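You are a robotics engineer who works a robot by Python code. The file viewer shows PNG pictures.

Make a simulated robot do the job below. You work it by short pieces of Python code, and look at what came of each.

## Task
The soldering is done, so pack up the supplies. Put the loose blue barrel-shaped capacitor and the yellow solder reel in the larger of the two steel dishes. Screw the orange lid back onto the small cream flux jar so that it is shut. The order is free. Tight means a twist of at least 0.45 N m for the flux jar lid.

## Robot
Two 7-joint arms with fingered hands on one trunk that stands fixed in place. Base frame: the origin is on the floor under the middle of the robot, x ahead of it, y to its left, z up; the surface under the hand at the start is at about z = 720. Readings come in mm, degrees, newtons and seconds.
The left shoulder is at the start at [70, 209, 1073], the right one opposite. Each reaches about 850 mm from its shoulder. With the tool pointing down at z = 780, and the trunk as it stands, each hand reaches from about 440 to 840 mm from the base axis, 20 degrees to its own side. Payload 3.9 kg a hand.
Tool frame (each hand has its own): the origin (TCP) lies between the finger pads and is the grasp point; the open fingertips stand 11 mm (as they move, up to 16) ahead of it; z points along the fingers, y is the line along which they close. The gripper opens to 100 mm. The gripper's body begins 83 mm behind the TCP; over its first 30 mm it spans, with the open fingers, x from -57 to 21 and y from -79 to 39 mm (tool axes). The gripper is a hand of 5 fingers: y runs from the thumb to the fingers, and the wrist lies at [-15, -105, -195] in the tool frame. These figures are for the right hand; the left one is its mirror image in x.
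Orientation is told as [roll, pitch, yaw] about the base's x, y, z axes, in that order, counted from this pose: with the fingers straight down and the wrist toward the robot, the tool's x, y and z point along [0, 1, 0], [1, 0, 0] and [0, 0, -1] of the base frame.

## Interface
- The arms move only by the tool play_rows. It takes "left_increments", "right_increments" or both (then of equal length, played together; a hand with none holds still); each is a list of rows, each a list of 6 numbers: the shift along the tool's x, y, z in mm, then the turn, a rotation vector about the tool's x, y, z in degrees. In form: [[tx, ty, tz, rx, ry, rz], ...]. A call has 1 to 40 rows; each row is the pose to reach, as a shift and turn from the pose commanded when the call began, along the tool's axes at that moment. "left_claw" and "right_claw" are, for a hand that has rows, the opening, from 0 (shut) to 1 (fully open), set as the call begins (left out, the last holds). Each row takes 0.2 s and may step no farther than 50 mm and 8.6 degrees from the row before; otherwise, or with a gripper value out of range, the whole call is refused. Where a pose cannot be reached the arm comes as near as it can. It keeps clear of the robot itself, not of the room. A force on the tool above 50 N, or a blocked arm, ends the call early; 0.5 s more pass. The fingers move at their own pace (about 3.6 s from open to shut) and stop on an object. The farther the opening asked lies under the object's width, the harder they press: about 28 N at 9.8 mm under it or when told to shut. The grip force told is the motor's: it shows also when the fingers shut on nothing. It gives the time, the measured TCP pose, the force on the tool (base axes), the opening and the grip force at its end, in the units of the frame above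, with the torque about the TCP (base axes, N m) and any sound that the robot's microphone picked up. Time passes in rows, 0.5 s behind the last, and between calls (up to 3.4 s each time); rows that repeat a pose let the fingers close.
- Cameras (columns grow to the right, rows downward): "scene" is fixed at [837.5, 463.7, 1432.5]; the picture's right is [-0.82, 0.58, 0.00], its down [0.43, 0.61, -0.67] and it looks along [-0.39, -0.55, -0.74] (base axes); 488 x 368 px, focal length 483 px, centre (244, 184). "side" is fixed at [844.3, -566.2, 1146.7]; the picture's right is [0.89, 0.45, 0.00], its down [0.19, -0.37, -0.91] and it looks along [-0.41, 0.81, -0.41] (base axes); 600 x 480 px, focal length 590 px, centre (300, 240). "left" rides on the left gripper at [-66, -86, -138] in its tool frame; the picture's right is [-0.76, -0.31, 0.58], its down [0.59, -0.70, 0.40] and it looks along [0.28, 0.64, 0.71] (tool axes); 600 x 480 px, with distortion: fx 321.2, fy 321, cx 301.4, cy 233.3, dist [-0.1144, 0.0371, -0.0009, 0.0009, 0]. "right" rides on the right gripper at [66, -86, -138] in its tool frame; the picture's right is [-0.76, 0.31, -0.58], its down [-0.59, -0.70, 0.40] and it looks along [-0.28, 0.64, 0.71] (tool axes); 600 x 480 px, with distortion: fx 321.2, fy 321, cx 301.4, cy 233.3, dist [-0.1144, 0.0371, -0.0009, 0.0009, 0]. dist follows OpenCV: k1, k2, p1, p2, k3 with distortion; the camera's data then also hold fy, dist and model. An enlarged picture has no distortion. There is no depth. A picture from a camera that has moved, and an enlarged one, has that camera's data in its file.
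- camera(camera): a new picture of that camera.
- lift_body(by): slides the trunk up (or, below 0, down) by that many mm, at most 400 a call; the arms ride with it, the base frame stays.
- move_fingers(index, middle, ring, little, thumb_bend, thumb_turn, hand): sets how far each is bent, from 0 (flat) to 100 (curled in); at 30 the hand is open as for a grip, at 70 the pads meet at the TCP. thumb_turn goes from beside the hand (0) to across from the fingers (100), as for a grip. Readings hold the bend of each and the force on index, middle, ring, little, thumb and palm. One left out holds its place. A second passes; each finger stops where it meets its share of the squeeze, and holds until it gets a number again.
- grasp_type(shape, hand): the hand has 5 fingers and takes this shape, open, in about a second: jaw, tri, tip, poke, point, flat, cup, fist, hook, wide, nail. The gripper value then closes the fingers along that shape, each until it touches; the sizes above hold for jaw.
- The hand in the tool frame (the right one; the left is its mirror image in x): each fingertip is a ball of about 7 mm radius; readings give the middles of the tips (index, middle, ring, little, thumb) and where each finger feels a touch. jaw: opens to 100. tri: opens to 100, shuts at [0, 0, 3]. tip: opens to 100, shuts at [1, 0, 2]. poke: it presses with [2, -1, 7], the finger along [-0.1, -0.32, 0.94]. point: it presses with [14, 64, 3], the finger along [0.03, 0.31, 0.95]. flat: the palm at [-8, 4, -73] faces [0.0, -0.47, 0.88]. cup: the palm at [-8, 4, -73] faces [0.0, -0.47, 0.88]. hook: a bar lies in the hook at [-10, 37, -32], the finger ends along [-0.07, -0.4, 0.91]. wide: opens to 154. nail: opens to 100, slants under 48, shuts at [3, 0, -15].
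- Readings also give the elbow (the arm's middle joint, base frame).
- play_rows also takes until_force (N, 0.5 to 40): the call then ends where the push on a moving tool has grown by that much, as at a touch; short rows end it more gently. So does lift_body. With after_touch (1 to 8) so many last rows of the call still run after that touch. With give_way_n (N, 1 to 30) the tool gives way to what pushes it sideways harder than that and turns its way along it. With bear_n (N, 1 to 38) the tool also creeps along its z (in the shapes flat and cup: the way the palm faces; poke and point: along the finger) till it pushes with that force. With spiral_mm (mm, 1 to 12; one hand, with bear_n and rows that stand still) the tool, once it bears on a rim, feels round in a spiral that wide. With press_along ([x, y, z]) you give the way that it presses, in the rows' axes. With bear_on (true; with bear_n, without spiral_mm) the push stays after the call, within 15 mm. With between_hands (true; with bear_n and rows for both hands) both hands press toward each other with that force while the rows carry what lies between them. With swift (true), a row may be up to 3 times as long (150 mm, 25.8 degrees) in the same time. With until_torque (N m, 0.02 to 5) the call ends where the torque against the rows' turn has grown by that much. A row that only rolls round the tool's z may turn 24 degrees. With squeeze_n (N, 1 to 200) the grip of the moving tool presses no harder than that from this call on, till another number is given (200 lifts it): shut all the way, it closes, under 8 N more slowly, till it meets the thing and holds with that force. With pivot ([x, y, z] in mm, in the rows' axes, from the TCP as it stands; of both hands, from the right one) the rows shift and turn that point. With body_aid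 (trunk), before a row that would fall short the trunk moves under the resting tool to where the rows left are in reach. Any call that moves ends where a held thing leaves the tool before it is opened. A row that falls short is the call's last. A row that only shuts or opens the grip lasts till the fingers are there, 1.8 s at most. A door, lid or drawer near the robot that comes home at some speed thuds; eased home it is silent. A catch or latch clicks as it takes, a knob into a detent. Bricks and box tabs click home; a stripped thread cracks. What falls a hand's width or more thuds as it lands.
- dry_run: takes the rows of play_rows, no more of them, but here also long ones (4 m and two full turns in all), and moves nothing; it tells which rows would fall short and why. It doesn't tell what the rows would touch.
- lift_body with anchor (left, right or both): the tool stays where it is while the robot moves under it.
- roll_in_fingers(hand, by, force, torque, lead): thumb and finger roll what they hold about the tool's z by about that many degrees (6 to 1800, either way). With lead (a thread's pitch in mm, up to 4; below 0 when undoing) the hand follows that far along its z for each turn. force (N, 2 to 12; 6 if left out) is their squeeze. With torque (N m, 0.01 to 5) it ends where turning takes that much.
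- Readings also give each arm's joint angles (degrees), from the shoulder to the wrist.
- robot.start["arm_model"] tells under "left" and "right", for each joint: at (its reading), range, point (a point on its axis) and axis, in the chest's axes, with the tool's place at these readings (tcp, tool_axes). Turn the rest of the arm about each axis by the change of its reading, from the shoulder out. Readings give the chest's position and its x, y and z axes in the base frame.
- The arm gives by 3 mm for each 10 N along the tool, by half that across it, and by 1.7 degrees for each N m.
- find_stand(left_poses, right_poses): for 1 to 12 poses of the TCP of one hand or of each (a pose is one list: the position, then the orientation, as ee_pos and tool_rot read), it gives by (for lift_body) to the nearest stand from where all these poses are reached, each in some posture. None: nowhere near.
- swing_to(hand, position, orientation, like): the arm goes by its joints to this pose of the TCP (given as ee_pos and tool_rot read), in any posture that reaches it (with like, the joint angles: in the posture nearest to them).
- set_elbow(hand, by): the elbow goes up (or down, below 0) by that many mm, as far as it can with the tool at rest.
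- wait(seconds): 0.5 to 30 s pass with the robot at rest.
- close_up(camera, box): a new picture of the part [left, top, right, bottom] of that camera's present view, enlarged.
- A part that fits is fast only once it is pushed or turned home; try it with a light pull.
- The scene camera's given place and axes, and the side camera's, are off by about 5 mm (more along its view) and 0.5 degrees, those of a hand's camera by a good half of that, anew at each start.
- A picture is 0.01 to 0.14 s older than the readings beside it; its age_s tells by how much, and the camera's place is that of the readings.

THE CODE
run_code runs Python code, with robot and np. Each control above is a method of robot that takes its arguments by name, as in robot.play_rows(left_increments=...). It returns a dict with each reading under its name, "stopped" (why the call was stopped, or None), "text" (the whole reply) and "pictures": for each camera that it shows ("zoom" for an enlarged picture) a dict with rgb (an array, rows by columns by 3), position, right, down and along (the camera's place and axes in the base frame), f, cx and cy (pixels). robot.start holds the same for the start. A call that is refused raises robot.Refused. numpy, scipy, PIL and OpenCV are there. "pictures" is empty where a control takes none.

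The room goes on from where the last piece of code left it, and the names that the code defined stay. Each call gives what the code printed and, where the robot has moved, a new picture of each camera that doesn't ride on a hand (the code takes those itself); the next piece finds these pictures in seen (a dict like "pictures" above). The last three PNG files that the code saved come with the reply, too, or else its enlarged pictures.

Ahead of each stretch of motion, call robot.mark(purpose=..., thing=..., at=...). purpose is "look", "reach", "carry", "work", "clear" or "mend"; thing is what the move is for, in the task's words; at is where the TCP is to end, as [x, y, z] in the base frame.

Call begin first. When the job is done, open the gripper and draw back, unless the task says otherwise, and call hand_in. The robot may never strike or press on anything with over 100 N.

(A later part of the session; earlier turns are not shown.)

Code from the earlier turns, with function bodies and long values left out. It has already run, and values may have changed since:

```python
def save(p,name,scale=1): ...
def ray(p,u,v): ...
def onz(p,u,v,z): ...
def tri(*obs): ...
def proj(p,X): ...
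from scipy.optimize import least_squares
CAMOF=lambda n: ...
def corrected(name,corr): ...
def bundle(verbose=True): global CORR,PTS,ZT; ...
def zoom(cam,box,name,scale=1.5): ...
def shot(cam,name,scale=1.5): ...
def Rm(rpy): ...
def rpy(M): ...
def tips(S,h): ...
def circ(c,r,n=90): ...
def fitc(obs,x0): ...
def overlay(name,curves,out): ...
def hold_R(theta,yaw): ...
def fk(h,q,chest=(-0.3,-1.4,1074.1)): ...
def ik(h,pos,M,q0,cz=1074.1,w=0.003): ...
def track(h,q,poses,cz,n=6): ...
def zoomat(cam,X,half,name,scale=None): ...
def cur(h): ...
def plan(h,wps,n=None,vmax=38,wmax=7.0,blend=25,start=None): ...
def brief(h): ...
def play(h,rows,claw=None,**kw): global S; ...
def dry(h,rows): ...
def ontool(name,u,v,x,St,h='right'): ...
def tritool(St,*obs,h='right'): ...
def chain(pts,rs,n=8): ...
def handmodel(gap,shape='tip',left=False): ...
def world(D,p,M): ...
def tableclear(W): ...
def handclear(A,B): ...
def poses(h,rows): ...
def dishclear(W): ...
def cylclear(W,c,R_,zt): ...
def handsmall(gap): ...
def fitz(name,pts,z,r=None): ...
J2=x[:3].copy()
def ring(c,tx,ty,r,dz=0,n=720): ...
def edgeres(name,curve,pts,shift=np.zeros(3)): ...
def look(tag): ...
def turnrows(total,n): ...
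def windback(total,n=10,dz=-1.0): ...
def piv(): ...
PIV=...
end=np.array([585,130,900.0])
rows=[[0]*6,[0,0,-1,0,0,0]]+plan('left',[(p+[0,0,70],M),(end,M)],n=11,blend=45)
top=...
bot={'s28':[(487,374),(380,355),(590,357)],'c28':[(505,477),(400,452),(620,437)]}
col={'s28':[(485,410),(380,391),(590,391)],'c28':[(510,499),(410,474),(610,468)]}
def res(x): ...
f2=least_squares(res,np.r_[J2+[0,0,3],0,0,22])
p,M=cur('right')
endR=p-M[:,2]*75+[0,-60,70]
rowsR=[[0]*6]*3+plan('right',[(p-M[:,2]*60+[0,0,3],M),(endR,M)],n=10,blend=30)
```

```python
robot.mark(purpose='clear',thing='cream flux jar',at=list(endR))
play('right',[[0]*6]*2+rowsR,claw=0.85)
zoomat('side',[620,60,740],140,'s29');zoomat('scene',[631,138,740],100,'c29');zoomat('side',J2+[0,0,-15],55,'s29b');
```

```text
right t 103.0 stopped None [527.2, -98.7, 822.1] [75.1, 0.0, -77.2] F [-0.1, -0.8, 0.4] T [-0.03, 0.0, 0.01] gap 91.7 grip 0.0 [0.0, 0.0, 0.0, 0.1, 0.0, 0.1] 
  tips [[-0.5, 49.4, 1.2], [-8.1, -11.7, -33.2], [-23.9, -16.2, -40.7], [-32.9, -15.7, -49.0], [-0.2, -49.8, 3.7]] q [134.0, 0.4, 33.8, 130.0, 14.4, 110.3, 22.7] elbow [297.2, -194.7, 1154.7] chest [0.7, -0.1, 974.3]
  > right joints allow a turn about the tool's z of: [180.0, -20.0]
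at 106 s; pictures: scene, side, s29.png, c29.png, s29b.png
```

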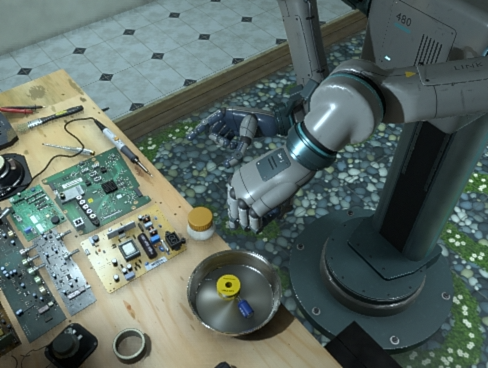

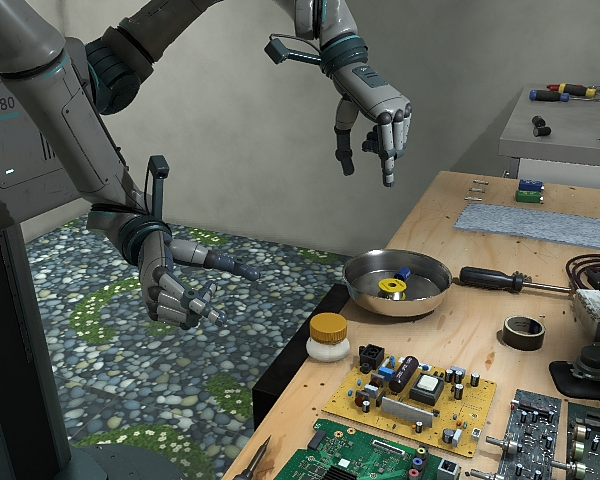

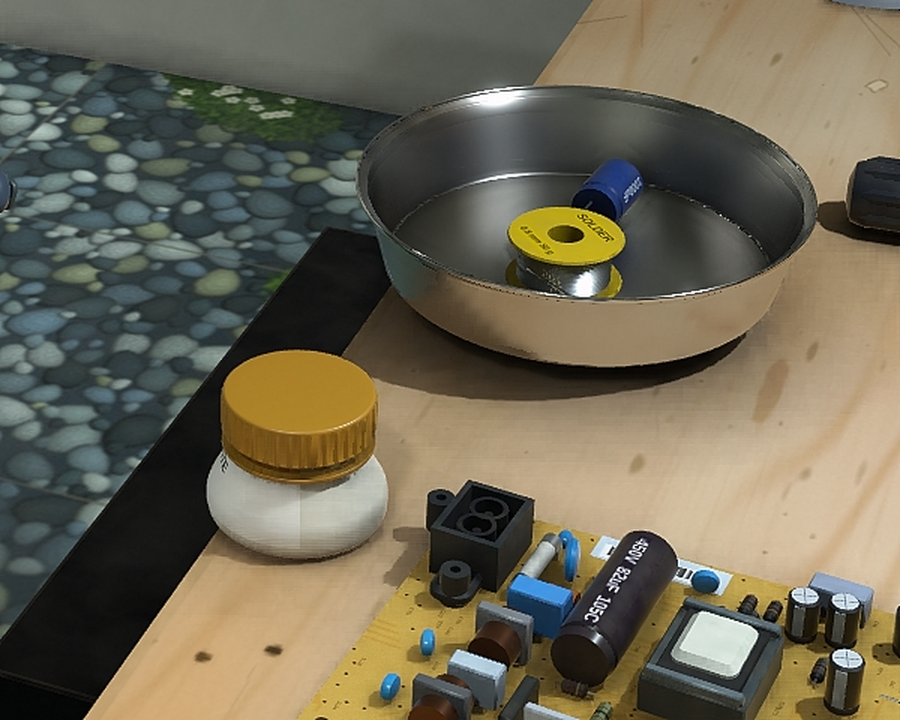

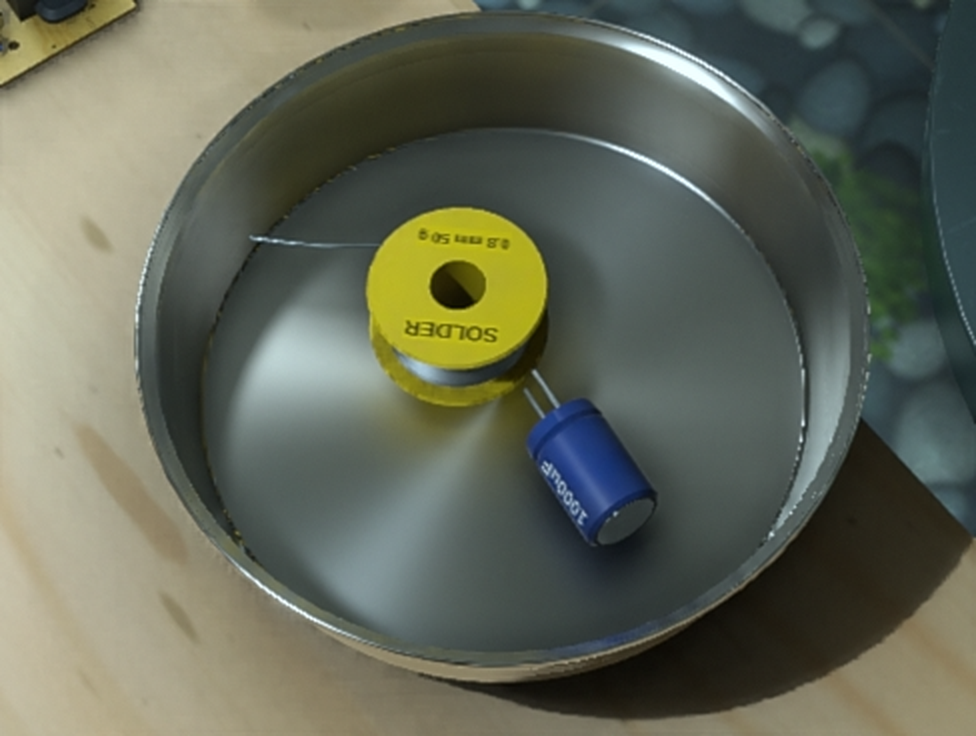

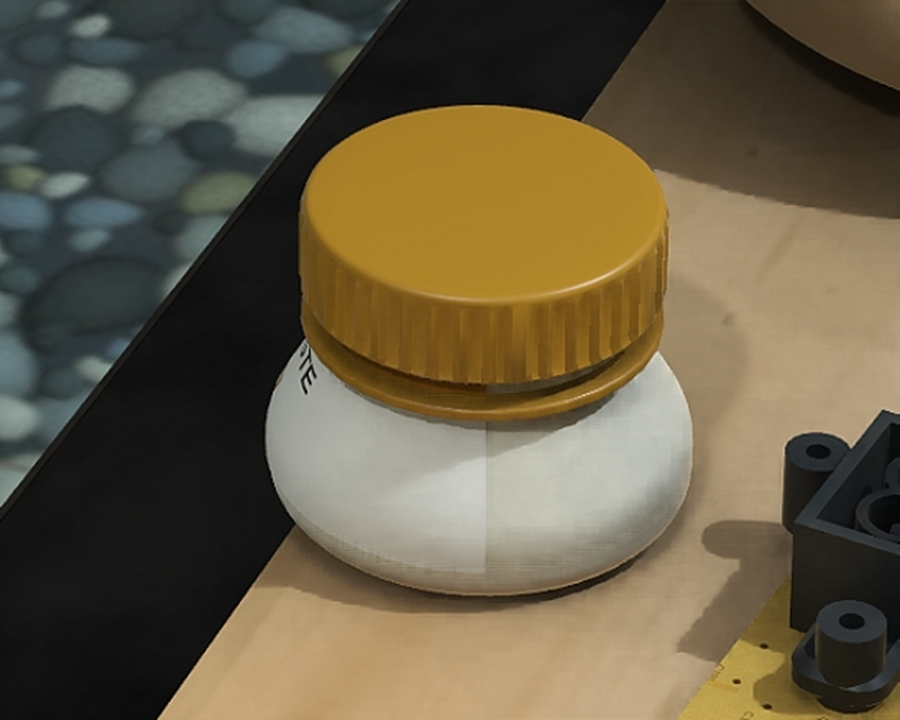

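Request:
hand_in()

```text
Handed in.
```

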